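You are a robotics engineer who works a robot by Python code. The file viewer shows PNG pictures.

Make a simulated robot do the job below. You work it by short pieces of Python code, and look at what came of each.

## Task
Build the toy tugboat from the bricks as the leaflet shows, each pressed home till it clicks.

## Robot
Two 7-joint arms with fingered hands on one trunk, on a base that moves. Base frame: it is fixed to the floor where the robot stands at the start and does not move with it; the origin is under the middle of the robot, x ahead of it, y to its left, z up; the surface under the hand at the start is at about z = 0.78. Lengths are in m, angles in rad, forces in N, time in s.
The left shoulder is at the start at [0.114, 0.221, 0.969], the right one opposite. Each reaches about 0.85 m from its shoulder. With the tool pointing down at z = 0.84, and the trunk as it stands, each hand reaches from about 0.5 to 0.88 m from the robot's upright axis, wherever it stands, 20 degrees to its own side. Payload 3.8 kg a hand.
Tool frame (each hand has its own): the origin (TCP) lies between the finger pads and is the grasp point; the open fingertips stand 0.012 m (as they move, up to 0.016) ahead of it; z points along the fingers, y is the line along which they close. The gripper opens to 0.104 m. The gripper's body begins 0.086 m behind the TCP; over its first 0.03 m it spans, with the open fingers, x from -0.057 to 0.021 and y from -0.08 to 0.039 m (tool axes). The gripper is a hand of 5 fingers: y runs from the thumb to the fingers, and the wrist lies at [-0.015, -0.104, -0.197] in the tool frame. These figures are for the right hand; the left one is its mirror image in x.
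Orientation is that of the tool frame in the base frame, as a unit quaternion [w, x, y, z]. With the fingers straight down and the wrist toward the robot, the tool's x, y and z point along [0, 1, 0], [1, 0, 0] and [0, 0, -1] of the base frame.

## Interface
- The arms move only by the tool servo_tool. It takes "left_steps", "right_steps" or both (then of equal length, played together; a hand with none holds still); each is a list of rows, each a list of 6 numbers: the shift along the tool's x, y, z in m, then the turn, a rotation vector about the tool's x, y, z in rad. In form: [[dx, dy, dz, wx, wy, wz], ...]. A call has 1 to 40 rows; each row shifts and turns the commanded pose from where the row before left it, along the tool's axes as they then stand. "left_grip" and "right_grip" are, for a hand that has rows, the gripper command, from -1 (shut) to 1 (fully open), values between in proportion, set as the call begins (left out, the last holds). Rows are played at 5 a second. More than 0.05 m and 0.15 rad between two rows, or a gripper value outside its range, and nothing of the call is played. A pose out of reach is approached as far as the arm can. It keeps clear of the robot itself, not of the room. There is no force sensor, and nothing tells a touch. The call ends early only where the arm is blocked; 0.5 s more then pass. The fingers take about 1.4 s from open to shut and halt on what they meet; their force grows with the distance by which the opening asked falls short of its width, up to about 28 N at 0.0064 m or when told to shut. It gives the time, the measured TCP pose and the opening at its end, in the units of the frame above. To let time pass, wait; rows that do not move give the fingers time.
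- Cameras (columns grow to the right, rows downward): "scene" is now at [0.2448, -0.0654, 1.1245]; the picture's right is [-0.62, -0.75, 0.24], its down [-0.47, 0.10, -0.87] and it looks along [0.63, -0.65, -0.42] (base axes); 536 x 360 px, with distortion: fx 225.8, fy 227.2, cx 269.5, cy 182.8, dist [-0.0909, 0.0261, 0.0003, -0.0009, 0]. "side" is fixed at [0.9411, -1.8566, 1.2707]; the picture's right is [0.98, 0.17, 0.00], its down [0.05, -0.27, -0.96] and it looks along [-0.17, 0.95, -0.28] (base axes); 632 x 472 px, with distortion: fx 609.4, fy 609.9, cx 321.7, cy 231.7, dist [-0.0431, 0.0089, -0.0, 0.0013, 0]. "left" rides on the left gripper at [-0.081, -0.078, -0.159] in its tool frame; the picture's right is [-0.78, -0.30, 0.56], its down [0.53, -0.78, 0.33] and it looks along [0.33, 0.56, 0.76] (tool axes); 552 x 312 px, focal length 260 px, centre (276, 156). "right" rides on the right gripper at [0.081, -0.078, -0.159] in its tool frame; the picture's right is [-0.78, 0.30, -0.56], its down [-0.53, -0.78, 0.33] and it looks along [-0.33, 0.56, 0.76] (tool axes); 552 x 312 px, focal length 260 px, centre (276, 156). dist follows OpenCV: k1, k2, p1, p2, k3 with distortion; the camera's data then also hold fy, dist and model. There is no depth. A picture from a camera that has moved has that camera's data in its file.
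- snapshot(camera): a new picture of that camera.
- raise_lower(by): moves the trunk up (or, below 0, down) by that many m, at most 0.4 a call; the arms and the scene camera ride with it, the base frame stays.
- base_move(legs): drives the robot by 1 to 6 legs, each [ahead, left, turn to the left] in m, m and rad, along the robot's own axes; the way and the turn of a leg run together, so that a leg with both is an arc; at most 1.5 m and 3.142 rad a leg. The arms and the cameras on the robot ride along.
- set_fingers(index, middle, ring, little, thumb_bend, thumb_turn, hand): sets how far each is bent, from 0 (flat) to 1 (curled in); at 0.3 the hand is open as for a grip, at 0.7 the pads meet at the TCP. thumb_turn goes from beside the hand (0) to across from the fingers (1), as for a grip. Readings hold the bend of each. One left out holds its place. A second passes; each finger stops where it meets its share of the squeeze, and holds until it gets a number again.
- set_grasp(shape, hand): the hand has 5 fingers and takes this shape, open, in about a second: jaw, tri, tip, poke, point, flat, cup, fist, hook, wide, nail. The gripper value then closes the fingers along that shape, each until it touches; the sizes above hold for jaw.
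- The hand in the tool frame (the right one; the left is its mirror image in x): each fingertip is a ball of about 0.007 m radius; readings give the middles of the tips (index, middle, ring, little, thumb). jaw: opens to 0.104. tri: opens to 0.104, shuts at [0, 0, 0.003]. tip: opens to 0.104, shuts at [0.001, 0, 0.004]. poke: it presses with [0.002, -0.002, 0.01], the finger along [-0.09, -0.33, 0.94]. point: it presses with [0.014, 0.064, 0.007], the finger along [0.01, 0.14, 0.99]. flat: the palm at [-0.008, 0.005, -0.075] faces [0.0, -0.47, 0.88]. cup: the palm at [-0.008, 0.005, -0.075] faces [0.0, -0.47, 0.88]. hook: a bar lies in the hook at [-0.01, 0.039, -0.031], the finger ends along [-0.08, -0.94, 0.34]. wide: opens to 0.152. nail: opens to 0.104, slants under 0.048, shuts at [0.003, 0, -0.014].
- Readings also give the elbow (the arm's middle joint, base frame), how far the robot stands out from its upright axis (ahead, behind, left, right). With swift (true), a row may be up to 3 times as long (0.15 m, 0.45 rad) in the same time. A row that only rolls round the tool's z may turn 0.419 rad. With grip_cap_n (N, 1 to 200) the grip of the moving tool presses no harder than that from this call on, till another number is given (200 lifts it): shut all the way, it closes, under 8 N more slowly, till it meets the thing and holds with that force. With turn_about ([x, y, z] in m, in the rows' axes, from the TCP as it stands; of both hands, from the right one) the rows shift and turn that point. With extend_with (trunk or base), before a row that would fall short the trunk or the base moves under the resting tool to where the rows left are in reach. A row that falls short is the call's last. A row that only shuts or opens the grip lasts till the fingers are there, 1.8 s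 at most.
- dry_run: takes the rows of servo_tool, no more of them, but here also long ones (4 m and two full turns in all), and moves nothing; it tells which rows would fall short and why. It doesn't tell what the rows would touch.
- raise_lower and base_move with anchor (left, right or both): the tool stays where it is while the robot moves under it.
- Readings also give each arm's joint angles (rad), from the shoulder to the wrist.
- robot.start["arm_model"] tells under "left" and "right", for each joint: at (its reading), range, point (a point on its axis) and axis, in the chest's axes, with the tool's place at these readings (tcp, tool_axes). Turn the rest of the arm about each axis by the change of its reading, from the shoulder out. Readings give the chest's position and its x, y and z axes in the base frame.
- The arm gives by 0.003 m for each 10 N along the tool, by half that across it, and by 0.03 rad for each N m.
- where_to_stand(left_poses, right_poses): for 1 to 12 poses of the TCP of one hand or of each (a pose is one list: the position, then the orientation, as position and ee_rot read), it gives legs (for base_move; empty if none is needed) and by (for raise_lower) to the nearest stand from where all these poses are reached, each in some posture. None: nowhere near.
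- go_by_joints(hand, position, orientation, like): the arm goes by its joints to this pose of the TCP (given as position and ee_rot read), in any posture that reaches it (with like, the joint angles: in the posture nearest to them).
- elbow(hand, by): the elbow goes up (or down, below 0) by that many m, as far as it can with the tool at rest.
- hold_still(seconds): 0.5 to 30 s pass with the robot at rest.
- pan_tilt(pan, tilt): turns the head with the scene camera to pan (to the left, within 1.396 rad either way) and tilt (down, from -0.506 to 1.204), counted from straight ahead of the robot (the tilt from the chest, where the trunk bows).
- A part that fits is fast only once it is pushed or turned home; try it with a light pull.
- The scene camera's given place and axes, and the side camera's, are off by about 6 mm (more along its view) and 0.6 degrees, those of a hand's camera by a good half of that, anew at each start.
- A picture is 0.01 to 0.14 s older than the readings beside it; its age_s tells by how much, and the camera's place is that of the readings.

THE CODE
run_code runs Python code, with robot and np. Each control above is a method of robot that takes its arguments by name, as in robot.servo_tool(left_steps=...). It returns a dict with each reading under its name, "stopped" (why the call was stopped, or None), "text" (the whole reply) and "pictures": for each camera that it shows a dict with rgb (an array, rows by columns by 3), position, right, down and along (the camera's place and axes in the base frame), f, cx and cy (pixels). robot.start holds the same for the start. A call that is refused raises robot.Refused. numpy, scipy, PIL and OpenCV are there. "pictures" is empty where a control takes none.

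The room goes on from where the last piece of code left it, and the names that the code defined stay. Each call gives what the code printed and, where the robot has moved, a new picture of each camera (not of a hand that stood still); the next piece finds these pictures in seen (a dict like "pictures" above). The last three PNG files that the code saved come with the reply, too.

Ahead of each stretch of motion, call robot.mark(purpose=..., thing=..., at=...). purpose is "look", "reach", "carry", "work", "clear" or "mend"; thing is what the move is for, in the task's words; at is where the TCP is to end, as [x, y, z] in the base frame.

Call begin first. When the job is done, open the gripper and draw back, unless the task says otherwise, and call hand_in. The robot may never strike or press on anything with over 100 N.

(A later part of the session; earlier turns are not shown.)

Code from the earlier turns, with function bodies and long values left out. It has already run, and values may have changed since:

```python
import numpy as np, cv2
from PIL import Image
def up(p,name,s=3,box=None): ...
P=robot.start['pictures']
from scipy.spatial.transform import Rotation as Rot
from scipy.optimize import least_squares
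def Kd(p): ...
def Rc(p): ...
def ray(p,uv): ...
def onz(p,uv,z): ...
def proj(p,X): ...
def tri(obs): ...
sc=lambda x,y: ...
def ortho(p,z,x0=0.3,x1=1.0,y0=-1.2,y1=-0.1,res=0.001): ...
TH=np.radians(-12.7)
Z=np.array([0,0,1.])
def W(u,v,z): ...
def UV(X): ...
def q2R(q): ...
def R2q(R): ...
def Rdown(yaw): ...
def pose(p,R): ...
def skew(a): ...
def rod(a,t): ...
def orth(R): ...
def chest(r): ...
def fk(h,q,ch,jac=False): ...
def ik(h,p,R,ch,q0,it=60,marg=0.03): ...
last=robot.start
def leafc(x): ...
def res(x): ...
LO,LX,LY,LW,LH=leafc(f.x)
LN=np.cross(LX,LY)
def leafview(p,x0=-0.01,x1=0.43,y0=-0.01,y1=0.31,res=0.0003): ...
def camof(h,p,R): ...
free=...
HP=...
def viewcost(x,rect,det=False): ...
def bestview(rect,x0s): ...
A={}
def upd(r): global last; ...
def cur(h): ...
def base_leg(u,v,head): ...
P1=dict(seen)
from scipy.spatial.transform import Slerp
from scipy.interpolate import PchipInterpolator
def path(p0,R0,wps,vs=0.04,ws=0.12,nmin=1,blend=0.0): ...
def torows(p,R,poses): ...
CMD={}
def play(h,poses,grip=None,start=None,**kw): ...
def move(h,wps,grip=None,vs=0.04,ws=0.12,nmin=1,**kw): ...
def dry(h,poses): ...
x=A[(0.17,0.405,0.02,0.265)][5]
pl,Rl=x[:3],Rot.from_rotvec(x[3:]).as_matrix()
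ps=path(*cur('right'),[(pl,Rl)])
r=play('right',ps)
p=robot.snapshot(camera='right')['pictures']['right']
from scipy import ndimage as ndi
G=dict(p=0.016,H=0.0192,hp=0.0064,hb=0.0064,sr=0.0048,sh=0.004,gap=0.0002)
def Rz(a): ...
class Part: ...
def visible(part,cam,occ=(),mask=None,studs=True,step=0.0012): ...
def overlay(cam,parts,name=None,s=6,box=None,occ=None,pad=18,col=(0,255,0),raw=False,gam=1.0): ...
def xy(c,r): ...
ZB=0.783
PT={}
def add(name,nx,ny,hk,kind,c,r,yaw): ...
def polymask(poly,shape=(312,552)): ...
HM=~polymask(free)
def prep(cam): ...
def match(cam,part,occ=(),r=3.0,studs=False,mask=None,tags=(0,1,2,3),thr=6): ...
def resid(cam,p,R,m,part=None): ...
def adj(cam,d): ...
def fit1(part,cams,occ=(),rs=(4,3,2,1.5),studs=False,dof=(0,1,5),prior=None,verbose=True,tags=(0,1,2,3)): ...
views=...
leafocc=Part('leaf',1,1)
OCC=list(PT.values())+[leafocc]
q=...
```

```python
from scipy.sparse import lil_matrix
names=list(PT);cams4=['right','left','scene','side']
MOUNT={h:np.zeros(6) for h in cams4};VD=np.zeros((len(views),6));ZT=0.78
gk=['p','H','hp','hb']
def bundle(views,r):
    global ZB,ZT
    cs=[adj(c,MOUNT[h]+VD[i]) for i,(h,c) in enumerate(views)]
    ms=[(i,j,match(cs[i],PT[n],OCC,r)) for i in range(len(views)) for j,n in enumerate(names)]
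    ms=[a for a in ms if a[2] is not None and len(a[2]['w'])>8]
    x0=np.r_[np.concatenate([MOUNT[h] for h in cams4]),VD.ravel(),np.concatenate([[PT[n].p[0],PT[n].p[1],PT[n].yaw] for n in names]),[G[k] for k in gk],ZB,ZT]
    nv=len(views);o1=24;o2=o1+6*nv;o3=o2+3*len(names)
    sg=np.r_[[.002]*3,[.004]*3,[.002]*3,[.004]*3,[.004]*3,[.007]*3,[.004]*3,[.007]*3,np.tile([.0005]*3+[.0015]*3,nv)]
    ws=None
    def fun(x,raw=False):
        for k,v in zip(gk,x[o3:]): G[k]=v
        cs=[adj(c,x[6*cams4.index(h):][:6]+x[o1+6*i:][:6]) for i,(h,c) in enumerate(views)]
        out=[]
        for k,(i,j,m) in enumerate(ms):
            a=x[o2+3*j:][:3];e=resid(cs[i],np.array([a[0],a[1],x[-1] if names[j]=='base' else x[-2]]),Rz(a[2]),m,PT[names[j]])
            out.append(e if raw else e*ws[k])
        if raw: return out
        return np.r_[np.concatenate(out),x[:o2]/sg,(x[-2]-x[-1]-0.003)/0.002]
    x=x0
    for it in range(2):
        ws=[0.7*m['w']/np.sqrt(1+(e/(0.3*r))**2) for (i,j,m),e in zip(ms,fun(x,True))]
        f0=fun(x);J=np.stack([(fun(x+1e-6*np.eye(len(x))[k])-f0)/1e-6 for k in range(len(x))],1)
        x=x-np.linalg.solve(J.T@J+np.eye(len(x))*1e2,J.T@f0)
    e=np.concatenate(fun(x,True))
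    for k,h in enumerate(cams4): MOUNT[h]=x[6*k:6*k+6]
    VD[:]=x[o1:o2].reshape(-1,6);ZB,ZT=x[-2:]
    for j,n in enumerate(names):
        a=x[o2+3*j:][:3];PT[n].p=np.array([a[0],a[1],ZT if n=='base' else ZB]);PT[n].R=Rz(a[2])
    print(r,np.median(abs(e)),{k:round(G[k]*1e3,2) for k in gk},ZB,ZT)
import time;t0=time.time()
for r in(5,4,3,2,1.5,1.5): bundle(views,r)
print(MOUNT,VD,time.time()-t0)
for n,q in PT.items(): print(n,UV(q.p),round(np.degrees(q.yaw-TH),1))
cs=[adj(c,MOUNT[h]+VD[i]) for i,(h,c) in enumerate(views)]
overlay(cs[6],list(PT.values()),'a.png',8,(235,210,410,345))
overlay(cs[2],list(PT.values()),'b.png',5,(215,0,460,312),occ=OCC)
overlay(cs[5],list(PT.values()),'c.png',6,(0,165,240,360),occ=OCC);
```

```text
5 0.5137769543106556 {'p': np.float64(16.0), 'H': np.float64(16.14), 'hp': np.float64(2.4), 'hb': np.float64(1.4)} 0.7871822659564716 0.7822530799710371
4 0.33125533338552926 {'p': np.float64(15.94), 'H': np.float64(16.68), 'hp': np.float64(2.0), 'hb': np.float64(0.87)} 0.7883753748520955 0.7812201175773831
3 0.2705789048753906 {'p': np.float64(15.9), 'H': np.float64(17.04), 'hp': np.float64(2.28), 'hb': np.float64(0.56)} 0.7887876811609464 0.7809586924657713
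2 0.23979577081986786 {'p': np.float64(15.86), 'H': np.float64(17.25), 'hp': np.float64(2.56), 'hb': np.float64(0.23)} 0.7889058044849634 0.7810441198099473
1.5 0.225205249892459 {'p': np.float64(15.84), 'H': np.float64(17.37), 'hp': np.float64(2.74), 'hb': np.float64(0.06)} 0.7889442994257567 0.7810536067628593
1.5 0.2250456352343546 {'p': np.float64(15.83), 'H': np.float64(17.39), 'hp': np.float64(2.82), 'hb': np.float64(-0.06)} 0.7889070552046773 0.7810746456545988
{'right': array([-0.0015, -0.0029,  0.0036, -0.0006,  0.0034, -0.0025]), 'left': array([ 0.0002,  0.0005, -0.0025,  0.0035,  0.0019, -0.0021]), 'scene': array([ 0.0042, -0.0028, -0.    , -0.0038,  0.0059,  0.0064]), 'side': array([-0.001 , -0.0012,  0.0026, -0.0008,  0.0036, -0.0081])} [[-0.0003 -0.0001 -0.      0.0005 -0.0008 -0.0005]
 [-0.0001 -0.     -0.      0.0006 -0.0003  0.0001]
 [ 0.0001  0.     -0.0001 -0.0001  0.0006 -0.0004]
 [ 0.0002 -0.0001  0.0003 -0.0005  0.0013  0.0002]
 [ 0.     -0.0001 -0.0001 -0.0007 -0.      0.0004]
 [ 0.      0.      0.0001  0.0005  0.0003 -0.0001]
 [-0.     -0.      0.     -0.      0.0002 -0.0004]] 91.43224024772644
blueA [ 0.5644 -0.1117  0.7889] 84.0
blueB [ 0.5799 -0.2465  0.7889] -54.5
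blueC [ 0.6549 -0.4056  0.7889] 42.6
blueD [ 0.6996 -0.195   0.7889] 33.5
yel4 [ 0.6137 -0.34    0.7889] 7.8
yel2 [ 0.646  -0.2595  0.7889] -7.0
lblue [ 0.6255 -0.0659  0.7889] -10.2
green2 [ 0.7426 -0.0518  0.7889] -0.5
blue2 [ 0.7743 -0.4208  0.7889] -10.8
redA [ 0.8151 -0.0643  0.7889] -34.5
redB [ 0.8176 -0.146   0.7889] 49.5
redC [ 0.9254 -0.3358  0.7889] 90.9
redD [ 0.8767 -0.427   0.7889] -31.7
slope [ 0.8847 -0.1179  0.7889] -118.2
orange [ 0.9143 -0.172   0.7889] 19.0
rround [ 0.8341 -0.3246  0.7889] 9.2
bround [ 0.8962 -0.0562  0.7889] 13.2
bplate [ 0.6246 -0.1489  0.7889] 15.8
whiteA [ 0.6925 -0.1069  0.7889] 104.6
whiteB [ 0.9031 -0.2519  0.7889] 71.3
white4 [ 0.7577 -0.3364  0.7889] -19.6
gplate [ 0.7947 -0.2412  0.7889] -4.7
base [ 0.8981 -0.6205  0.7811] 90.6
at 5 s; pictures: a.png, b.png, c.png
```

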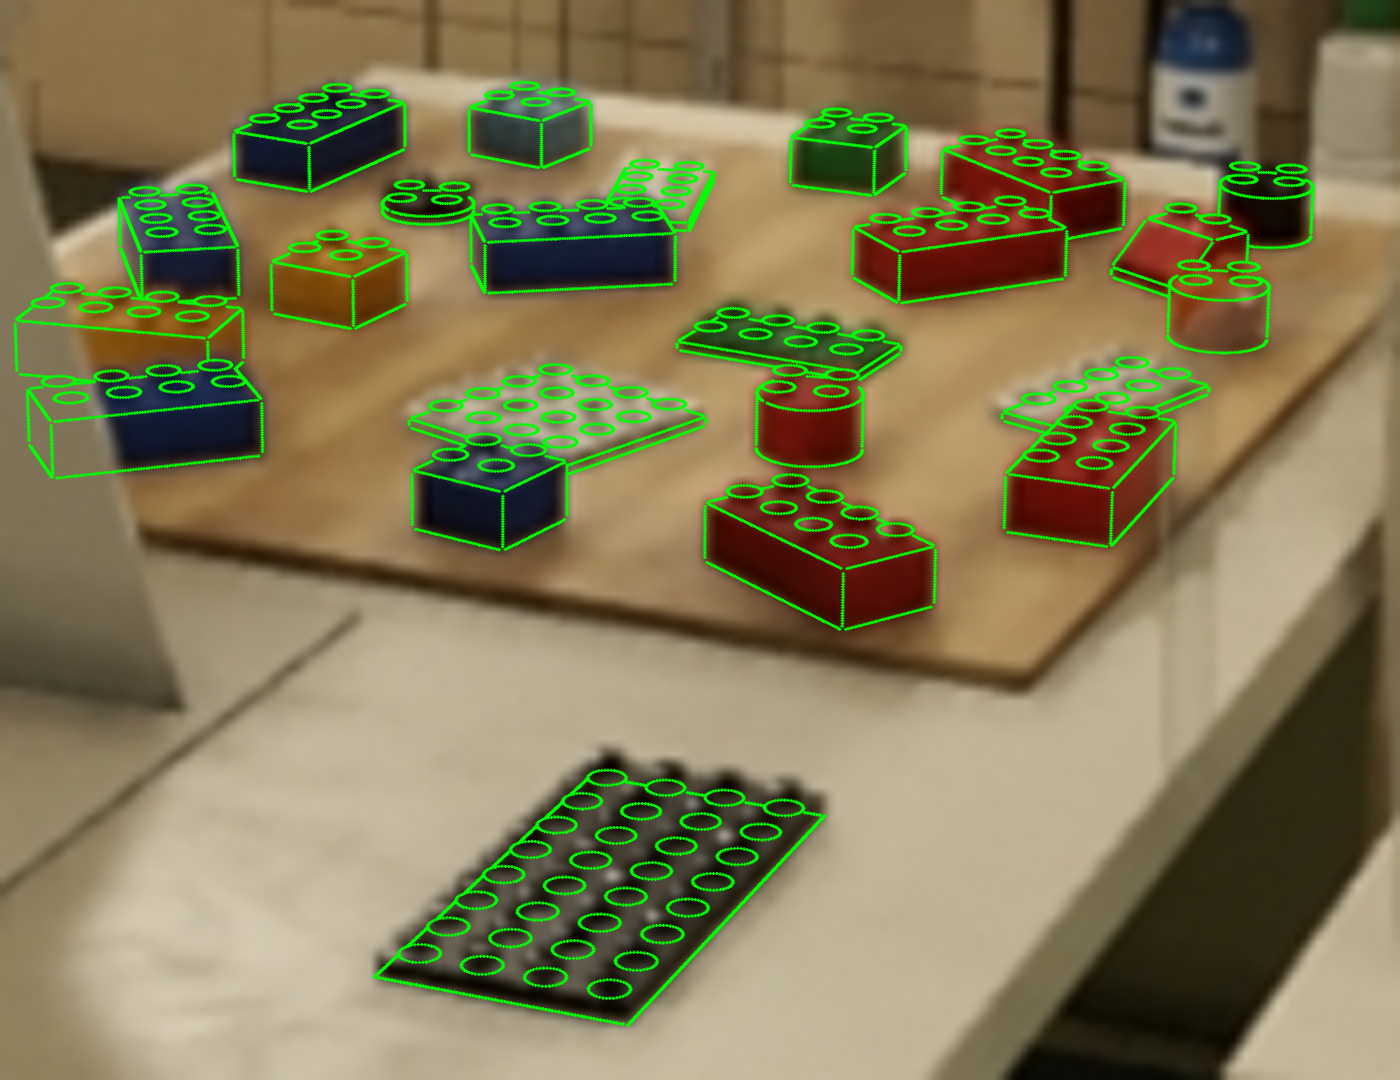

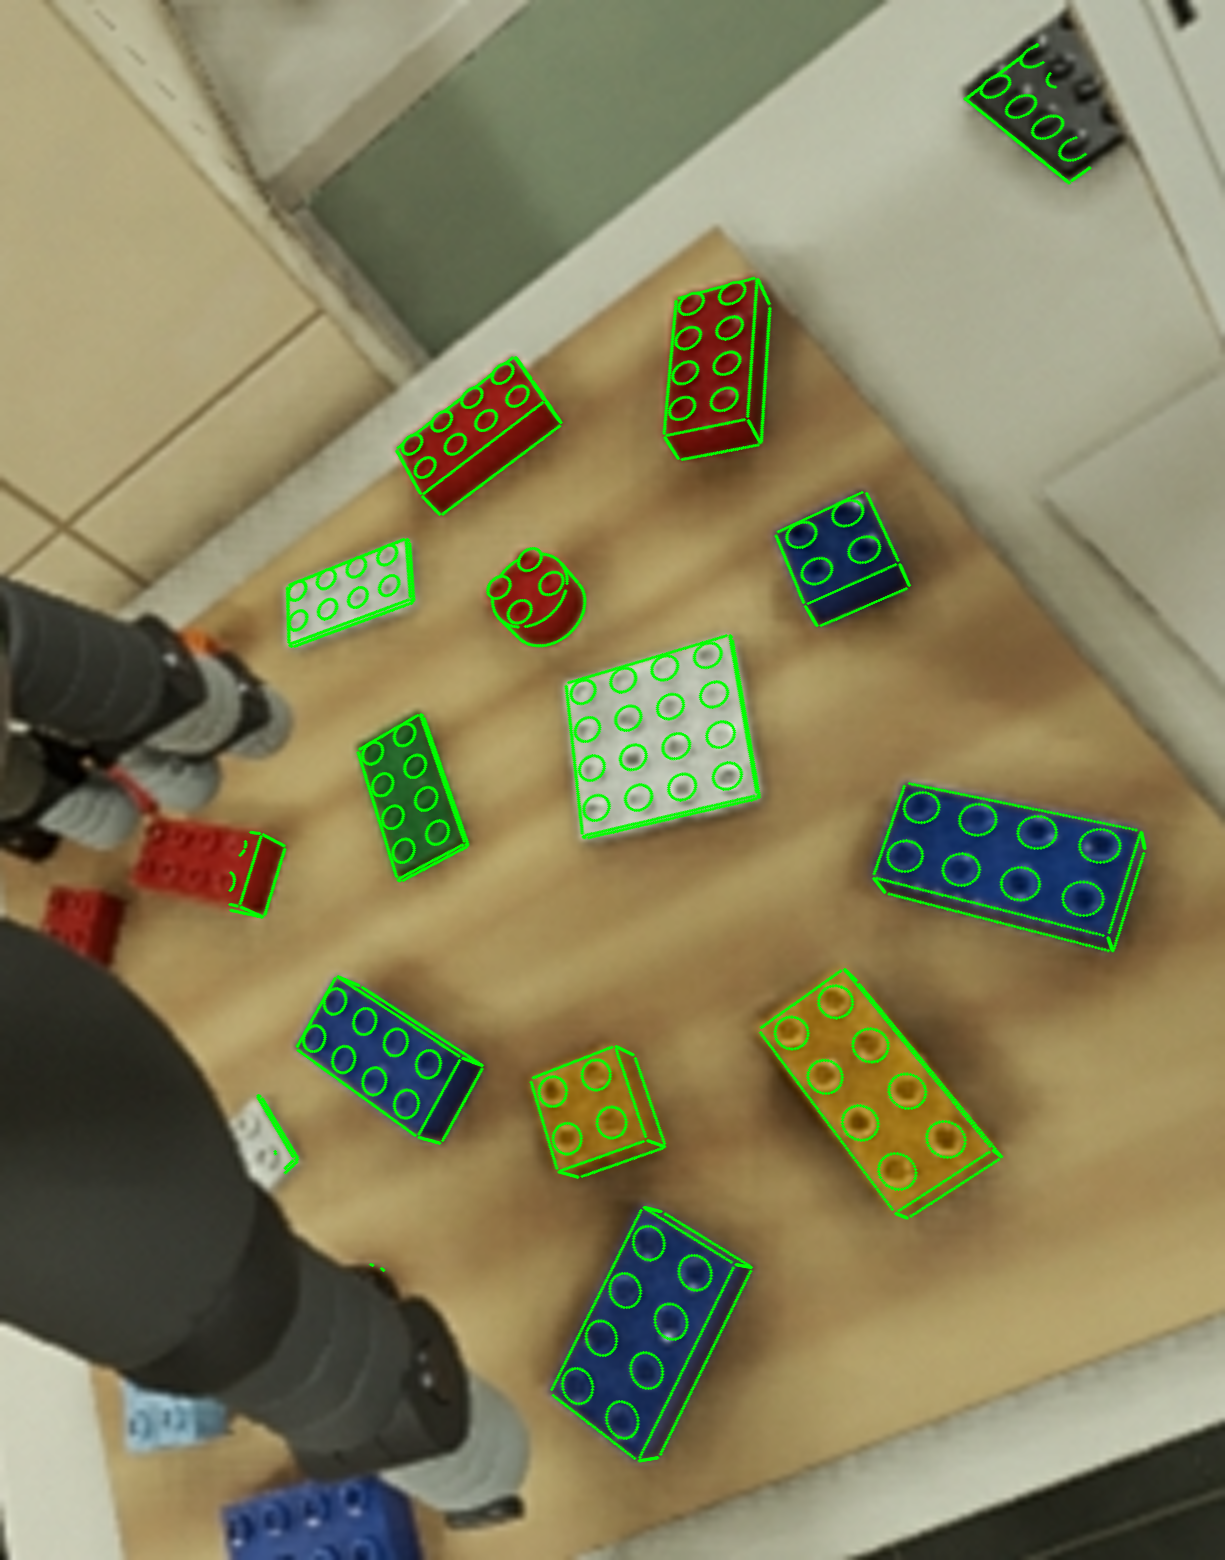

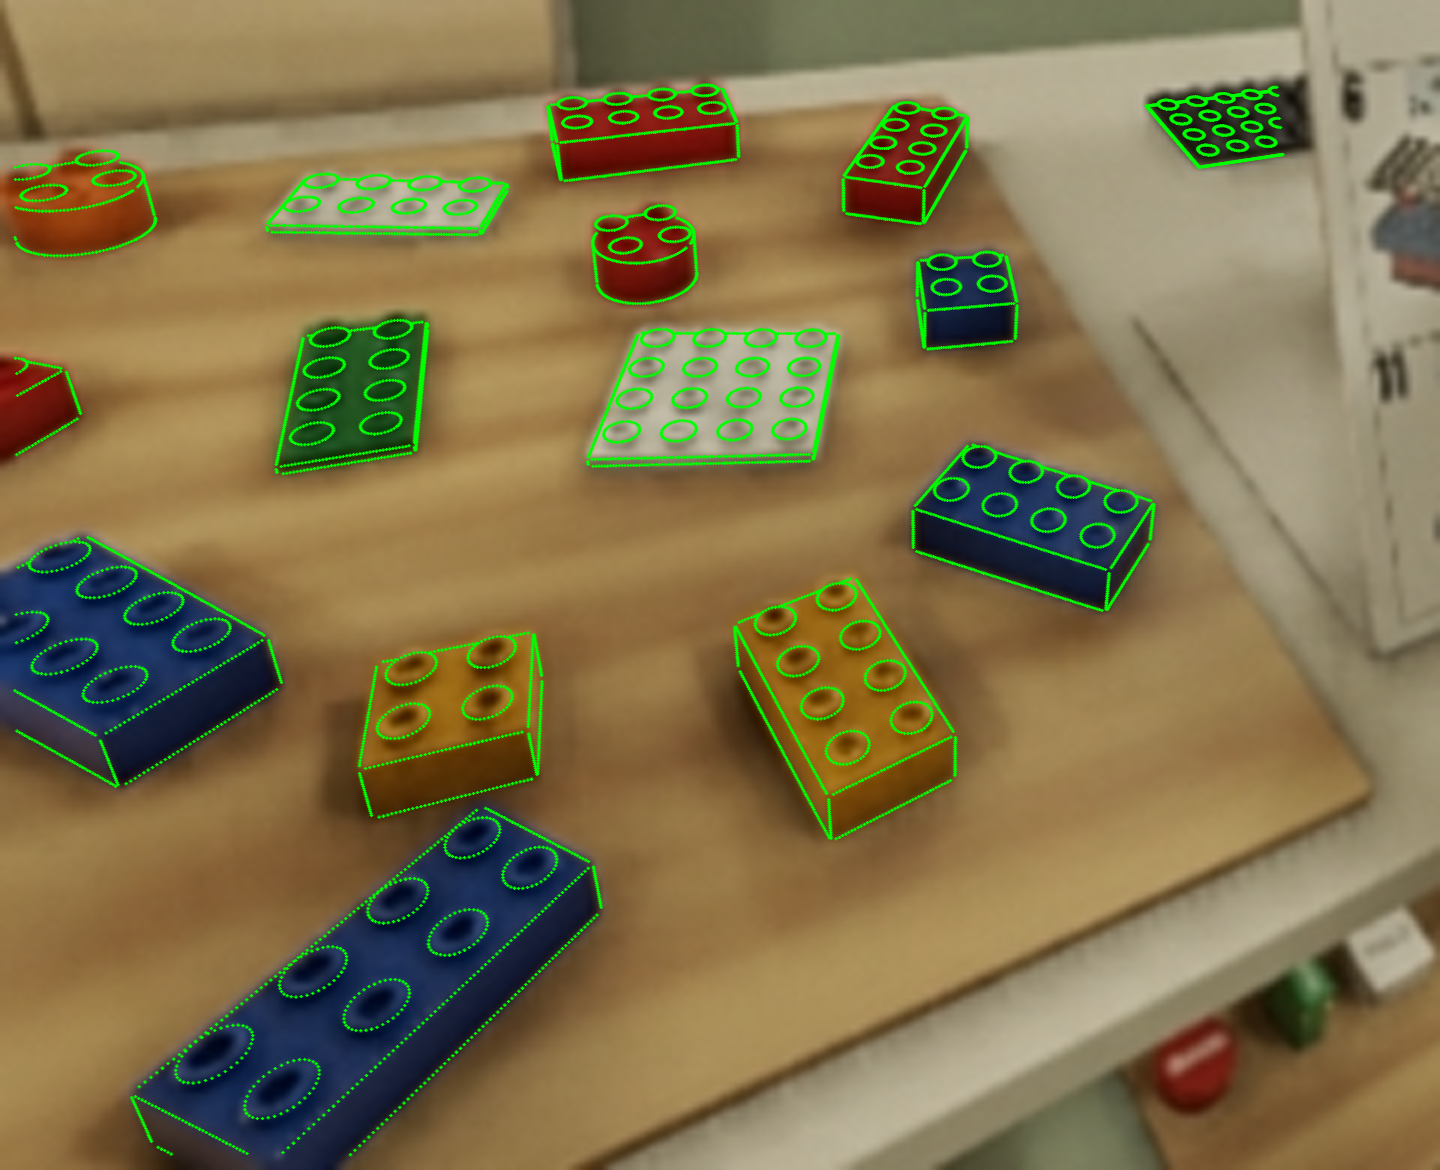

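```python
import os; print(os.cpu_count())
G.update(p=0.016,H=0.0192,hp=0.0064,hb=0.0064,sr=0.0048,sh=0.004,si=0.0029,lip=0.0035,gap=0.0002)
SS=5;NL=16
_t=np.arange(17)*2*np.pi/16;_c16=np.c_[np.cos(_t),np.sin(_t)]
_t=np.arange(49)*2*np.pi/48;_c48=np.c_[np.cos(_t),np.sin(_t)]
def fastproj(cam):
    R=Rc(cam);o=np.array(cam['position']);K,d=Kd(cam);dist=d.any()
    def f(X):
        Y=(X-o)@R;z=np.maximum(Y[...,2],0.01);x=Y[...,0]/z;y=Y[...,1]/z
        if dist:
            r2=x*x+y*y;k=1+d[0]*r2+d[1]*r2*r2
            x,y=x*k+2*d[2]*x*y+d[3]*(r2+2*x*x),y*k+d[2]*(r2+2*y*y)+2*d[3]*x*y
        return np.stack([K[0,0]*x+K[0,2],K[1,1]*y+K[1,2]],-1)
    return f
def drawpart(lab,cam,pf,box,q,l0,grow=0.0):
    o=(np.array(cam['position'])-q.p)@q.R;a,b=q.half+grow;h=q.h;off=np.array(box[:2])-0.5
    def px(Pn): return np.round(((pf(np.asarray(Pn,float)@q.R.T+q.p)-off)*SS-0.5)*16).astype(np.int32)
    def poly(uv,l): cv2.fillConvexPoly(lab,uv,int(l0+l),cv2.LINE_8,4)
    az=np.arctan2(o[1],o[0])
    if q.kind=='round':
        lo=px(np.c_[a*_c48,np.zeros(49)]);hi=px(np.c_[a*_c48,np.full(49,h)])
        for i in range(48):
            t=(i+.5)*2*np.pi/48
            if np.cos(t)*o[0]+np.sin(t)*o[1]>a: poly(np.array([lo[i],lo[i+1],hi[i+1],hi[i]]),1+int(np.clip((((t-az+np.pi)%(2*np.pi))-np.pi/2)/np.pi*5,0,4)))
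        poly(hi[:48],0)
    else:
        sl=q.kind=='slope';l=G['lip'] if sl else h;m=0 if sl else a
        v=px([(a,b,0),(-a,b,0),(-a,-b,0),(a,-b,0),(a,b,l),(-a,b,h),(-a,-b,h),(a,-b,l),(m,b,h),(m,-b,h)])
        if o[0]>a: poly(v[[3,0,4,7]],1)
        if o[0]<-a: poly(v[[1,2,6,5]],2)
        if o[1]>b: poly(v[[0,1,5,8,4]],3)
        if o[1]<-b: poly(v[[2,3,7,9,6]],4)
        if sl and o[0]*(h-l)+(o[2]-h)*a>0: poly(v[[4,8,9,7]],5)
        if o[2]>h: poly(v[[8,5,6,9]],0)
    st=q.studs()
    if len(st)==0: return
    st=st[np.argsort(-np.linalg.norm(st-o[:2],axis=1))];n=len(st)
    def ring(r,z): return px(np.concatenate([st[:,None]+r*_c16[None],np.full((n,17,1),z)],-1))
    r=(G['sr']+grow)*1.012;lo=ring(r,h);hi=ring(r,h+G['sh']);inn=ring(G['si'],h+G['sh']);inl=ring(G['si'],h)
    for k in range(n):
        d=o[:2]-st[k];az=np.arctan2(d[1],d[0])
        for i in range(16):
            t=(i+.5)*2*np.pi/16
            if np.cos(t-az)>0: poly(np.array([lo[k,i],lo[k,i+1],hi[k,i+1],hi[k,i]]),6+int(np.clip((((t-az+np.pi)%(2*np.pi))-np.pi/2)/np.pi*4,0,3)))
        poly(hi[k,:16],10);poly(inn[k,:16],11)
        ar,pp=cv2.intersectConvexConvex(inn[k,:16].astype(np.float32),inl[k,:16].astype(np.float32))
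        if pp is not None and len(pp)>2: poly(np.round(pp.reshape(-1,2)).astype(np.int32),12)
def order(cam,parts):
    o=np.array(cam['position']);idx=list(range(len(parts)))
    def behind(i,j):
        a,b=parts[i],parts[j]
        if (a.p-b.p)@b.R[:,2]+a.h<0.002: return o[2]>b.p[2]
        if (b.p-a.p)@a.R[:,2]+b.h<0.002: return False
        d=(a.p-b.p)@b.R;oo=(o-b.p)@b.R;ext=abs((b.R.T@a.R)[:2,:2])@a.half
        k=int(np.argmax(abs(d[:2])-ext-b.half))
        return (oo[k]-np.sign(d[k])*b.half[k])*np.sign(d[k])<0
    Bm={(i,j):behind(i,j) for i in idx for j in idx if i!=j};out=[]
    while idx:
        j=min(idx,key=lambda j:(sum(Bm[i,j] for i in idx if i!=j),parts[j].p[2]));out.append(j);idx.remove(j)
    return out
def labels(cam,parts,box,od):
    lab=np.zeros(((box[3]-box[1])*SS,(box[2]-box[0])*SS),np.uint16);pf=fastproj(cam)
    grow=-0.5/SS*np.linalg.norm(np.array(cam['position'])-parts[0].p)/cam['f']*0.8
    for i in od: drawpart(lab,cam,pf,box,parts[i],1+NL*i,grow)
    return lab
def down(im,sig):
    im=cv2.resize(im,(im.shape[1]//SS,im.shape[0]//SS),interpolation=cv2.INTER_AREA)
    return cv2.GaussianBlur(im,(0,0),sig,borderType=cv2.BORDER_REPLICATE)
def corners(q):
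    a,b=q.half;return np.array([(x,y,z) for x in(-a,a) for y in(-b,b) for z in(0,q.h+G['sh'])])@q.R.T+q.p
class View:
    """photometric residuals of parts in one picture; colours and background are solved linearly"""
    def __init__(s,cam,parts,focus=None,pad=7,sig=0.75,blur=0.0,mask=None):
        s.parts=parts;focus=parts if focus is None else focus
        uv=proj(cam,np.vstack([corners(q) for q in focus]));Hh,Ww=cam['rgb'].shape[:2]
        s.box=b=(max(0,int(uv[:,0].min())-pad-3),max(0,int(uv[:,1].min())-pad-3),min(Ww,int(uv[:,0].max())+pad+4),min(Hh,int(uv[:,1].max())+pad+4))
        s.ok=b[2]-b[0]>12 and b[3]-b[1]>12
        if not s.ok: return
        im=cam['rgb'].astype(np.float32)
        if blur: im=cv2.GaussianBlur(im,(0,0),blur)
        s.im=im[b[1]:b[3],b[0]:b[2]];s.sig=np.hypot(sig,blur);s.od=order(cam,parts)
        lf=labels(cam,focus,b,range(len(focus)));m=down((lf>0).astype(np.float32),0.3)>0.3
        m=ndi.distance_transform_edt(~m)<=pad if m.any() else m
        for mk in(mask,cam.get('mask')):
            if mk is not None: m&=~(ndi.binary_dilation(mk,iterations=int(round(blur*1.5))) if blur>0.4 else mk)[b[1]:b[3],b[0]:b[2]]
        s.m=m;s.ok=m.sum()>80;s.w=np.ones(m.sum());s.y=s.im[m]
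        if not s.ok: return
        yy,xx=np.nonzero(m);sp=max(14,2*pad)
        gx,gy=np.meshgrid(np.arange(0,m.shape[1]+sp,sp),np.arange(0,m.shape[0]+sp,sp))
        B=np.maximum(0,1-abs(xx[:,None]-gx.ravel())/sp)*np.maximum(0,1-abs(yy[:,None]-gy.ravel())/sp);s.B=B[:,B.sum(0)>1e-6].astype(np.float32)
        s.xx=(xx-xx.mean())/50.;s.yy=(yy-yy.mean())/50.
    def lin(s,cam):
        lab=labels(cam,s.parts,s.box,s.od);ids=np.nonzero(np.bincount(lab.ravel()))[0];ids=ids[ids>0]
        F=np.stack([down((lab==k).astype(np.float32),s.sig)[s.m] for k in ids],1) if len(ids) else np.zeros((len(s.y),0))
        al=F.sum(1);foot=np.zeros(s.m.shape,np.float32);pf=fastproj(cam)
        for q in s.parts:
            if q.p[2]<ZB+0.003:
                c=(np.c_[q.half[0]*_c48,np.zeros(49)]@q.R.T+q.p) if q.kind=='round' else corners(q)[[0,2,6,4]]
                cv2.fillConvexPoly(foot,np.round((pf(c)-s.box[:2])*16).astype(np.int32),1.0,cv2.LINE_8,4)
        Bg=np.c_[s.B,cv2.GaussianBlur(foot,(0,0),np.hypot(4,s.sig))[s.m],np.ones(len(al))]
        ex=[]
        for i in range(len(s.parts)):
            a=F[:,(ids-1)//NL==i].sum(1)
            if a.sum()>30: ex+=[a*(s.xx-(a@s.xx)/a.sum()),a*(s.yy-(a@s.yy)/a.sum())]
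        pid=(ids-1)//NL;Pm=(pid[:,None]==np.unique(pid)[None]).astype(float)
        A=np.c_[F,F@Pm,Bg*(1-al)[:,None]]
        if ex: A=np.c_[A,np.array(ex).T]
        nF,nP,nB=F.shape[1],Pm.shape[1],Bg.shape[1]
        reg=np.r_[np.full(nF,0.08),np.full(nP,1e-4),np.full(nB-1,0.15),1e-4,np.full(len(ex),0.05)]
        for it in range(3):
            Aw=A*s.w[:,None];N=A.T@Aw+np.diag(reg);c=np.linalg.solve(N,Aw.T@s.y);e=s.y-A@c;n=np.linalg.norm(e,axis=1)
            s.sc=max(np.median(n),4);s.w=1/(1+(n/(3.0*s.sc))**2)
        s.A,s.N,s.e,s.fit=A,N,e,A@c
        s.pal=np.zeros((2+NL*len(s.parts),4),np.float32);base=c[nF:nF+nP]
        for k,i in enumerate(np.unique(pid)): s.pal[1+NL*i:1+NL*(i+1),:3]=base[k]
        s.pal[ids,:3]+=c[:nF];s.pal[1:,3]=1;s.bg=Bg@c[nF+nP:nF+nP+nB]
        s.cost=np.mean(np.log1p((n/18)**2))
    def render(s,cam):
        im=down(s.pal[labels(cam,s.parts,s.box,s.od)],s.sig)[s.m];return im[:,:3]+(1-im[:,3:])*s.bg
    def normal(s,J):
        """J: (npix,3,k) -> normal equations with the linear terms projected out"""
        k=J.shape[2];Jf=J.reshape(len(J),-1);Jp=(Jf-s.A@np.linalg.solve(s.N,(s.A*s.w[:,None]).T@Jf)).reshape(-1,3,k)
        sc=1/(2.0*s.sc*s.sig/0.75)**2
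        return np.einsum('ick,icl->kl',Jp*s.w[:,None,None],J)*sc,np.einsum('ick,ic->k',J*s.w[:,None,None],s.e)*sc
    def show(s,z=6):
        f=s.im.copy();f[s.m]=s.fit;f[~s.m]*=0.4;d=np.full_like(f,128);d[s.m]=128+2*s.e
        return cv2.resize(np.clip(np.hstack([s.im,f,d]),0,255).astype(np.uint8),None,fx=z,fy=z,interpolation=cv2.INTER_CUBIC)
def gn(mk,apply,x,steps,sg,blurs=(1.5,0.8,0,0),its=2,x0=None):
    """mk(blur)->list of (View, camera function, indices of x that matter); apply(x) sets the model"""
    x=np.array(x,float);x0=x.copy() if x0 is None else np.array(x0,float);sg=np.array(sg,float)
    for bl in blurs:
        apply(x);vs=[v for v in mk(bl) if v[0].ok]
        if not vs: return x,None,[]
        for it in range(its):
            Hs=np.diag(1/sg**2);g=-(x-x0)/sg**2
            for v,cf,ix in vs:
                apply(x);v.lin(cf(x));J=[]
                for k in ix:
                    d=np.zeros(len(x));d[k]=steps[k];apply(x+d);a=v.render(cf(x+d));apply(x-d);b=v.render(cf(x-d));J.append((a-b)/(2*steps[k]))
                h_,g_=v.normal(np.stack(J,-1));Hs[np.ix_(ix,ix)]+=h_;g[ix]+=g_
            x=x+np.linalg.solve(Hs,g)
    apply(x)
    for v,cf,ix in vs: v.lin(cf(x))
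    return x,np.sqrt(np.diag(np.linalg.inv(Hs))),[v[0] for v in vs]
def stack(ims,name):
    w=max(i.shape[1] for i in ims);Image.fromarray(np.vstack([np.pad(i,((0,4),(0,w-i.shape[1]),(0,0))) for i in ims])).save(name)
t0=time.time();ims=[]
for n,vi,z0 in[('yel4',(0,2,5),0.787),('blueC',(2,3,5),0.787),('gplate',(0,1,2,5,6),0.787),('base',(4,6),0.78)]:
    q=PT[n].copy();q.p[2]=z0;G0=dict(G);x0=np.r_[q.p,q.yaw,G[q.hk],G['p'],G['sh'],G['sr'],G['si']]
    def ap(x): q.p=x[:3].copy();q.R=Rz(x[3]);G[q.hk],G['p'],G['sh'],G['sr'],G['si']=x[4:]
    x,sd,vs=gn(lambda bl:[(View(cs[i],[q],blur=bl,pad=5),(lambda x,i=i:cs[i]),list(range(9))) for i in vi],ap,x0,[5e-4]*3+[.02,5e-4,2e-4,5e-4,4e-4,4e-4],[.01]*3+[.2,.005,.001,.002,.001,.001])
    print(n,UV(x[:3]),np.degrees(x[3]-TH),x[4:]*1e3,sd*1e3,time.time()-t0);ims+=[v.show(4) for v in vs[-2:]];G.update(G0)
stack(ims[:4],'a.png');stack(ims[4:],'b.png')
```

```text
2
yel4 [ 0.6139 -0.34    0.79  ] 7.64139702266464 [16.5747 16.0665  5.1208  4.6003  2.9372] [0.0682 0.034  0.2831 1.3802 0.2947 0.0222 0.1575 0.0654 0.0752] 4.217632532119751
blueC [ 0.6549 -0.4055  0.7887] 42.45209341721707 [17.167  15.8542  4.8563  4.552   3.0048] [0.0624 0.0297 0.14   1.1726 0.1493 0.0181 0.1194 0.0623 0.0952] 8.234968423843384
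gplate [ 0.7955 -0.2416  0.7887] -4.84496266515488 [ 4.4168 15.788   5.0223  4.1595  3.3401] [0.0597 0.0376 0.1221 1.2927 0.1661 0.0247 0.1163 0.0465 0.0579] 13.529248237609863
base [ 0.8975 -0.619   0.7804] 90.66565339693543 [ 5.1564 15.8156  3.8227  4.4476  3.3035] [0.0509 0.0994 0.0884 0.9125 0.126  0.0193 0.1333 0.0931 0.1865] 17.84702229499817
at 5 s; pictures: a.png, b.png
```

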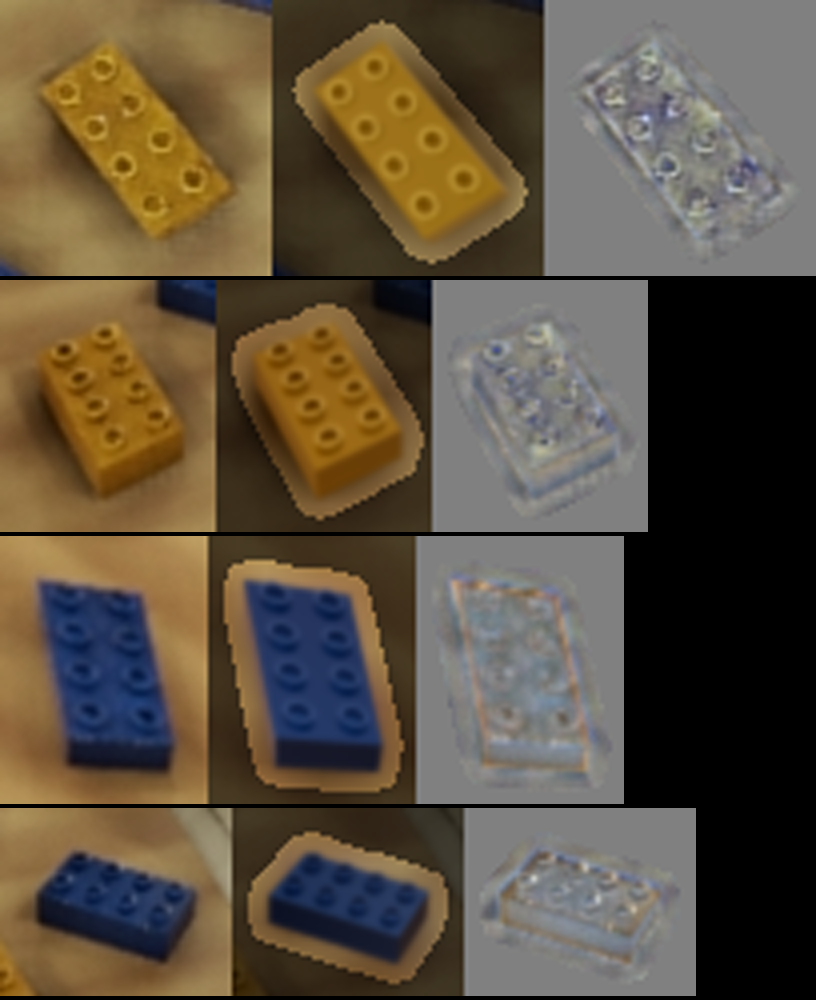

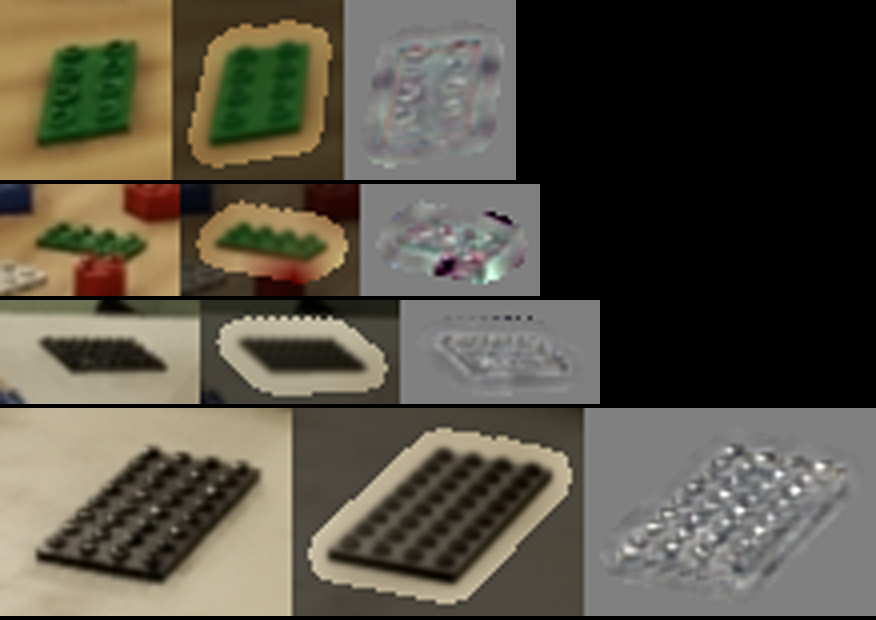

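```python
def lin(cam,g):
    c=dict(cam);c['rgb']=(255*(cam['rgb']/255.)**g*1.25**(g-1)).astype(np.float32);return c
for g in(1.0,1.6,2.2):
  cl=[lin(c,g) for c in cs]
  for n,vi,z0 in[('blueD',(0,1,2,4,5,6),0.787),('redC',(0,2,4,5,6),0.787),('lblue',(0,1,4,6),0.787),('gplate',(0,1,2,5),0.787),('whiteA',(0,1,4),0.787),('base',(4,6),0.78)]:
    q=PT[n].copy();q.p[2]=z0;G0=dict(G);x0=np.r_[q.p,q.yaw,G[q.hk],G['p'],G['sh'],G['sr'],G['si']]
    def ap(x): q.p=x[:3].copy();q.R=Rz(x[3]);G[q.hk],G['p'],G['sh'],G['sr'],G['si']=x[4:]
    x,sd,vs=gn(lambda bl:[(View(cl[i],[q],blur=bl,pad=5,sig=0.7),(lambda x,i=i:cl[i]),list(range(9))) for i in vi],ap,x0,[5e-4]*3+[.02,5e-4,2e-4,5e-4,4e-4,4e-4],[.01]*3+[.2,.005,.001,.002,.001,.001],blurs=(1,0,0))
    print(g,n,UV(x[:3]),round(np.degrees(x[3]-TH),1),np.round(x[4:]*1e3,2),round(np.mean([v.cost for v in vs]),3));G.update(G0)
```

```text
1.0 blueD [ 0.6999 -0.195   0.7887] 33.6 [17.25 15.85  4.88  4.51  3.05] 0.331
1.0 redC [ 0.9255 -0.3356  0.7887] 90.8 [16.89 15.6   3.95  4.53  3.53] 0.513
1.0 lblue [ 0.6258 -0.0656  0.79  ] -10.3 [15.94 16.06  5.19  4.85  2.84] 0.479
1.0 gplate [ 0.7958 -0.2416  0.7885] -4.8 [ 4.18 15.8   4.47  3.87  4.26] 0.324
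1.0 whiteA [ 0.6906 -0.1071  0.7916] 104.7 [ 2.73 16.07  4.71  5.16  2.5 ] 0.358
1.0 base [ 0.8974 -0.6192  0.7804] 90.7 [ 5.29 15.79  3.61  4.38  4.18] 0.328
1.6 blueD [ 0.6999 -0.195   0.7883] 33.6 [17.97 15.9   4.58  4.66  2.96] 0.301
code14:48: RuntimeWarning: invalid value encountered in cast
  if pp is not None and len(pp)>2: poly(np.round(pp.reshape(-1,2)).astype(np.int32),12)
1.6 redC [ 0.9255 -0.3355  0.788 ] 90.7 [17.72 15.84  3.95  4.76  3.5 ] 0.576
1.6 lblue [ 0.6257 -0.0656  0.7898] -10.3 [16.32 15.99  5.05  4.79  2.94] 0.538
1.6 gplate [ 0.7957 -0.2416  0.7882] -4.7 [ 4.9  15.86  4.31  4.2   4.43] 0.307
1.6 whiteA [ 0.6906 -0.1072  0.7885] 104.7 [ 5.71 16.09  4.72  5.07  2.65] 0.463
1.6 base [ 0.8978 -0.6195  0.7803] 90.7 [ 5.7  15.87  3.77  4.66  3.79] 0.306
2.2 blueD [ 0.6998 -0.195   0.7882] 33.6 [18.39 15.96  4.4   4.79  2.92] 0.265
2.2 redC [ 0.9255 -0.3356  0.7876] 90.7 [18.49 15.92  3.71  4.99  3.63] 0.603
2.2 lblue [ 0.6256 -0.0656  0.7894] -10.4 [16.81 15.91  5.17  4.8   2.95] 0.526
2.2 gplate [ 0.7955 -0.2416  0.7878] -4.7 [ 5.87 15.85  4.02  4.38  4.79] 0.289
2.2 whiteA [ 0.6905 -0.1072  0.7868] 104.6 [ 7.66 16.    4.56  5.04  2.67] 0.542
2.2 base [ 0.898  -0.6196  0.7798] 90.7 [ 6.34 15.88  4.08  4.94  3.67] 0.287
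at 5 s; pictures: none, as the robot has not moved
```

```python
G.update(p=0.016,H=0.0192,hp=0.0064,hb=0.0064,sr=0.0048,sh=0.004,si=0.0029,lip=0.0035,gap=0.0002)
ZB=0.787;ZT=0.78
def lin(cam,g=2.2):
    c=dict(cam);c['raw']=cam['rgb'];c['rgb']=(255*(cam['rgb']/255.)**g*1.25**(g-1)).astype(np.float32);return c
def fitp(q,cams,others=(),dof=(0,1,5),blurs=(1.5,0.7,0),sg=(.01,.01,.01,.3,.3,.3),pad=5,verbose=True,with_=(),its=2):
    """moves q (and the parts with_) as one body"""
    if isinstance(cams,dict): cams=[cams]
    grp=[q]+list(with_);st=[(a.p.copy(),a.R.copy()) for a in grp];c0=q.p.copy();dof=list(dof)
    def full(x):
        d=np.zeros(6);d[dof]=x;return d
    def ap(x):
        d=full(x);Rd=Rot.from_rotvec(d[3:]).as_matrix()
        for a,(p,R) in zip(grp,st): a.p=c0+d[:3]+Rd@(p-c0);a.R=Rd@R
    x,sd,vs=gn(lambda bl:[(View(c,grp+list(others),focus=grp,blur=bl,pad=pad+int(2*bl),sig=0.7),(lambda x,c=c:c),list(range(len(dof)))) for c in cams],ap,np.zeros(len(dof)),np.array([4e-4]*3+[.015]*3)[dof],np.array(sg)[dof],blurs=blurs,its=its)
    d=full(x)
    if verbose and vs: print('%s uv %s yaw %.2f | moved mm %s deg %s | sd %s cost %s'%(q.name,UV(q.p),np.degrees(q.yaw-TH),np.round(UV(d[:3])*1e3,2),np.round(np.degrees(UV(d[3:])),2),np.round(sd*np.array([1e3]*3+[57.3]*3)[dof],2),[round(float(v.cost),2) for v in vs]))
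    return vs
def inview(c,q):
    if ((q.p-c['position'])/np.linalg.norm(q.p-c['position']))@c['along']<0.55: return False
    uv=proj(c,q.p)[0];Hh,Ww=c['rgb'].shape[:2]
    if not(5<uv[0]<Ww-5 and 5<uv[1]<Hh-5): return False
    return c.get('mask') is None or not c['mask'][int(uv[1]),int(uv[0])]
cl=[lin(c) for c in cs]
for n,q in PT.items():
    q.p[2]=ZT if n=='base' else ZB
    cc=[cl[i] for i in ((4,6) if n=='base' else (0,1,2,4,5)) if inview(cl[i],q)]
    if q.kind=='round':
        best=[]
        for y0 in(0,30,60):
            q2=q.copy();q2.R=Rz(np.radians(y0));vs=fitp(q2,cc,verbose=False,blurs=(0.7,0));best.append((np.mean([v.cost for v in vs]),q2))
        print([(round(a,3),round(np.degrees(b.yaw-TH))) for a,b in best]);q.R=min(best,key=lambda a:a[0])[1].R
    fitp(q,cc,blurs=(0.7,0))
BC=UV(np.array([onz(cs[0],[(119/3,148/3)],ZB)[0],onz(cs[2],[(1562/3,716/3)],ZB)[0],onz(cs[2],[(1076/3,136/3)],ZB)[0],onz(cs[1],[(337,31)],ZB)[0]]));print(BC)
```

```text
blueA uv [ 0.5649 -0.1117  0.787 ] yaw 83.84 | moved mm [0.49 0.03 0.  ] deg [ 0.    0.   -0.18] | sd [0.03 0.03 0.07] cost [0.09, 0.11, 0.12]
blueB uv [ 0.5803 -0.2464  0.787 ] yaw -54.69 | moved mm [0.43 0.09 0.  ] deg [ 0.    0.   -0.22] | sd [0.02 0.02 0.06] cost [0.19, 0.14, 0.46, 0.07]
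blueC uv [ 0.6558 -0.4057  0.787 ] yaw 42.62 | moved mm [ 0.88 -0.1   0.  ] deg [0.   0.   0.02] | sd [0.04 0.03 0.09] cost [0.17, 0.22, 0.64, 0.12]
blueD uv [ 0.7002 -0.1949  0.787 ] yaw 33.66 | moved mm [0.66 0.11 0.  ] deg [0.   0.   0.15] | sd [0.03 0.02 0.05] cost [0.3, 0.22, 0.2, 0.23, 0.12]
yel4 uv [ 0.6144 -0.3401  0.787 ] yaw 7.60 | moved mm [ 0.74 -0.07  0.  ] deg [ 0.    0.   -0.24] | sd [0.03 0.03 0.07] cost [0.37, 0.39, 0.53, 0.24]
yel2 uv [ 0.6464 -0.2595  0.787 ] yaw -6.38 | moved mm [ 0.45 -0.06  0.  ] deg [0.   0.   0.66] | sd [0.03 0.03 0.12] cost [0.31, 0.24, 0.37, 0.21]
lblue uv [ 0.6259 -0.0655  0.787 ] yaw -10.42 | moved mm [0.38 0.45 0.  ] deg [ 0.    0.   -0.19] | sd [0.04 0.04 0.15] cost [0.39, 0.45, 0.36]
green2 uv [ 0.7434 -0.0516  0.787 ] yaw -0.07 | moved mm [0.82 0.22 0.  ] deg [0.   0.   0.42] | sd [0.08 0.06 0.24] cost [0.32, 0.23, 0.27]
blue2 uv [ 0.7752 -0.4208  0.787 ] yaw -10.19 | moved mm [ 0.92 -0.08  0.  ] deg [0.   0.   0.57] | sd [0.07 0.07 0.24] cost [0.17, 0.4, 0.17]
redA uv [ 0.8156 -0.0645  0.787 ] yaw -35.09 | moved mm [ 0.5 -0.2  0. ] deg [ 0.    0.   -0.54] | sd [0.09 0.07 0.19] cost [0.33, 0.27, 0.38]
redB uv [ 0.8182 -0.146   0.787 ] yaw 49.53 | moved mm [0.59 0.06 0.  ] deg [0. 0. 0.] | sd [0.06 0.05 0.14] cost [0.37, 0.36, 0.31]
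redC uv [ 0.9255 -0.3356  0.787 ] yaw 90.47 | moved mm [0.08 0.15 0.  ] deg [ 0.    0.   -0.41] | sd [0.1  0.09 0.22] cost [0.88, 0.4, 0.58, 0.54]
redD uv [ 0.8775 -0.4269  0.787 ] yaw -31.46 | moved mm [0.85 0.1  0.  ] deg [0.   0.   0.23] | sd [0.09 0.08 0.18] cost [0.26, 0.54, 0.4]
slope uv [ 0.8865 -0.1172  0.787 ] yaw -117.23 | moved mm [1.82 0.75 0.  ] deg [0.   0.   0.98] | sd [0.12 0.08 0.35] cost [0.33, 0.31, 0.44]
[(np.float64(0.654), 29), (np.float64(0.617), 43), (np.float64(0.661), 64)]
orange uv [ 0.9147 -0.1718  0.787 ] yaw 43.47 | moved mm [0.45 0.19 0.  ] deg [0.   0.   0.68] | sd [0.25 0.13 0.64] cost [0.72, 0.61, 0.51]
[(np.float64(0.462), 18), (np.float64(0.488), 27), (np.float64(0.528), 74)]
rround uv [ 0.8346 -0.3243  0.787 ] yaw 17.56 | moved mm [0.48 0.27 0.  ] deg [ 0.    0.   -0.61] | sd [0.1  0.09 0.54] cost [0.62, 0.28, 0.51, 0.45]
[(np.float64(0.49), 18), (np.float64(0.402), 50), (np.float64(0.418), 55)]
bround uv [ 0.8969 -0.0564  0.787 ] yaw 50.40 | moved mm [ 0.69 -0.16  0.  ] deg [0.   0.   0.11] | sd [0.13 0.08 0.77] cost [0.25, 0.57]
[(np.float64(0.192), 6), (np.float64(0.24), 47), (np.float64(0.152), 81)]
bplate uv [ 0.6248 -0.149   0.787 ] yaw 82.20 | moved mm [ 0.18 -0.1   0.  ] deg [0.   0.   0.98] | sd [0.04 0.03 0.33] cost [0.15, 0.12, 0.19]
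whiteA uv [ 0.6913 -0.1071  0.787 ] yaw 104.57 | moved mm [-1.19 -0.23  0.  ] deg [ 0.    0.   -0.01] | sd [0.03 0.03 0.07] cost [0.53, 0.69, 0.46]
whiteB uv [ 0.9006 -0.2521  0.787 ] yaw 70.84 | moved mm [-2.43 -0.16  0.  ] deg [ 0.   0.  -0.5] | sd [0.07 0.05 0.15] cost [0.48, 0.48, 0.67, 0.42]
white4 uv [ 0.7566 -0.3363  0.787 ] yaw -19.36 | moved mm [-1.05  0.14  0.  ] deg [0.   0.   0.29] | sd [0.04 0.03 0.06] cost [0.6, 0.69, 0.52, 0.47]
gplate uv [ 0.7961 -0.2417  0.787 ] yaw -4.67 | moved mm [ 1.31 -0.52  0.  ] deg [ 0.  0. -0.] | sd [0.04 0.03 0.07] cost [0.4, 0.29, 0.24, 0.33, 0.21]
base uv [ 0.8982 -0.6198  0.78  ] yaw 90.84 | moved mm [0.18 0.74 0.  ] deg [0.  0.  0.2] | sd [0.04 0.06 0.04] cost [0.31, 0.31]
[[ 0.5353 -0.0223  0.787 ]
 [ 0.5302 -0.4564  0.787 ]
 [ 0.947  -0.462   0.787 ]
 [ 0.9512 -0.025   0.787 ]]
at 5 s; pictures: none, as the robot has not moved
```

```python
def foot(q,n=10):
    if q.kind=='round': Pn=np.c_[q.half[0]*_c48,np.zeros(49)]
    else:
        a,b=q.half;Pn=np.array([(a,b,0),(-a,b,0),(-a,-b,0),(a,-b,0)])
    return UV(Pn@q.R.T+q.p)[:,:2]
def topmap(parts,extra=(),name='a.png',res=0.0006):
    f=lambda uv:np.round(np.c_[(0.06-uv[:,1])/res,(1.0-uv[:,0])/res]).astype(np.int32)
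    im=np.full((int(0.52/res),int(0.8/res),3),230,np.uint8);cv2.fillPoly(im,[f(BC)],(200,170,120))
    for q in parts:
        cv2.polylines(im,[f(foot(q))],True,(0,0,0),2);cv2.putText(im,q.name,tuple(int(a) for a in f(UV(q.p)[None])[0]-[25,0]),0,0.55,(200,0,0),1,cv2.LINE_AA)
        for s in q.studs(): cv2.circle(im,tuple(int(a) for a in f(UV(np.r_[s,0]@q.R.T+q.p)[None])[0]),8,(90,90,90),1)
    for e in extra: cv2.polylines(im,[f(np.array(e))],True,(0,0,255),2)
    Image.fromarray(im).save(name)
def dens(poly,st=0.003):
    out=[]
    for a,b in zip(poly,np.roll(poly,-1,0)):
        n=max(1,int(np.linalg.norm(b-a)/st));out.append(a+(b-a)*np.arange(n)[:,None]/n)
    return np.vstack(out)
def bestsite(skip=(),half=(0.064,0.032),top=4,ur=(0.56,0.93)):
    pts=np.vstack([dens(foot(q)) for n,q in PT.items() if n!='base' and n not in skip]+[dens(BC[:,:2])]);out=[]
    us,vs=np.meshgrid(np.arange(*ur,0.004),np.arange(-0.44,-0.04,0.004));C=np.c_[us.ravel(),vs.ravel()]
    from scipy.spatial import cKDTree
    C=C[cKDTree(pts).query(C)[0]>0.022]
    for yaw in np.radians(np.arange(0,180,5)):
        d=pts[None]-C[:,None];a=abs(d@[np.cos(yaw),np.sin(yaw)])-half[0];b=abs(d@[-np.sin(yaw),np.cos(yaw)])-half[1]
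        cl_=np.maximum(a,b).min(1);i=np.argmax(cl_);out.append((round(cl_[i]*1e3,1),np.round(C[i],3),round(np.degrees(yaw))))
    out.sort(key=lambda a:-a[0]);return out[:top]
print(bestsite())
for sk in [('yel4',),('blueD',),('blueC',),('blueB',),('white4',),('gplate',),('redB',),('yel2',),('redC','redD'),('redA','redB'),('blue2',),('whiteA',),('green2',),('bplate',)]: print(sk,bestsite(sk,top=2))
topmap(list(PT.values()),[UV(np.array([LO,LO+LX*LW,LO+LX*LW+LY*LH,LO+LY*LH]))[:,:2]])
```

```text
[(np.float64(1.6), array([ 0.692, -0.296]), 80), (np.float64(1.3), array([ 0.7  , -0.292]), 70), (np.float64(1.2), array([ 0.704, -0.288]), 65), (np.float64(0.9), array([ 0.7 , -0.28]), 55)]
('yel4',) [(np.float64(15.8), array([ 0.628, -0.328]), 5), (np.float64(15.6), array([ 0.624, -0.332]), 10)]
('blueD',) [(np.float64(15.5), array([ 0.708, -0.22 ]), 100), (np.float64(13.8), array([ 0.708, -0.22 ]), 95)]
('blueC',) [(np.float64(15.9), array([ 0.612, -0.408]), 0), (np.float64(14.4), array([ 0.632, -0.404]), 5)]
('blueB',) [(np.float64(14.4), array([ 0.58 , -0.244]), 90), (np.float64(13.7), array([ 0.584, -0.24 ]), 85)]
('white4',) [(np.float64(17.5), array([ 0.74, -0.3 ]), 165), (np.float64(17.3), array([ 0.74, -0.3 ]), 160)]
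('gplate',) [(np.float64(15.8), array([ 0.804, -0.236]), 160), (np.float64(14.5), array([ 0.796, -0.252]), 175)]
('redB',) [(np.float64(20.4), array([ 0.808, -0.148]), 145), (np.float64(20.4), array([ 0.808, -0.152]), 150)]
('yel2',) [(np.float64(7.4), array([ 0.652, -0.252]), 125), (np.float64(6.9), array([ 0.692, -0.264]), 10)]
('redC', 'redD') [(np.float64(15.1), array([ 0.9  , -0.368]), 90), (np.float64(14.1), array([ 0.896, -0.368]), 85)]
('redA', 'redB') [(np.float64(24.2), array([ 0.808, -0.124]), 80), (np.float64(22.5), array([ 0.808, -0.136]), 85)]
('blue2',) [(np.float64(7.1), array([ 0.764, -0.416]), 0), (np.float64(6.7), array([ 0.768, -0.416]), 175)]
('whiteA',) [(np.float64(14.5), array([ 0.712, -0.112]), 160), (np.float64(13.2), array([ 0.716, -0.112]), 155)]
('green2',) [(np.float64(2.3), array([ 0.744, -0.096]), 100), (np.float64(1.8), array([ 0.748, -0.096]), 95)]
('bplate',) [(np.float64(6.6), array([ 0.624, -0.156]), 90), (np.float64(5.5), array([ 0.628, -0.16 ]), 85)]
at 5 s; pictures: a.png
```

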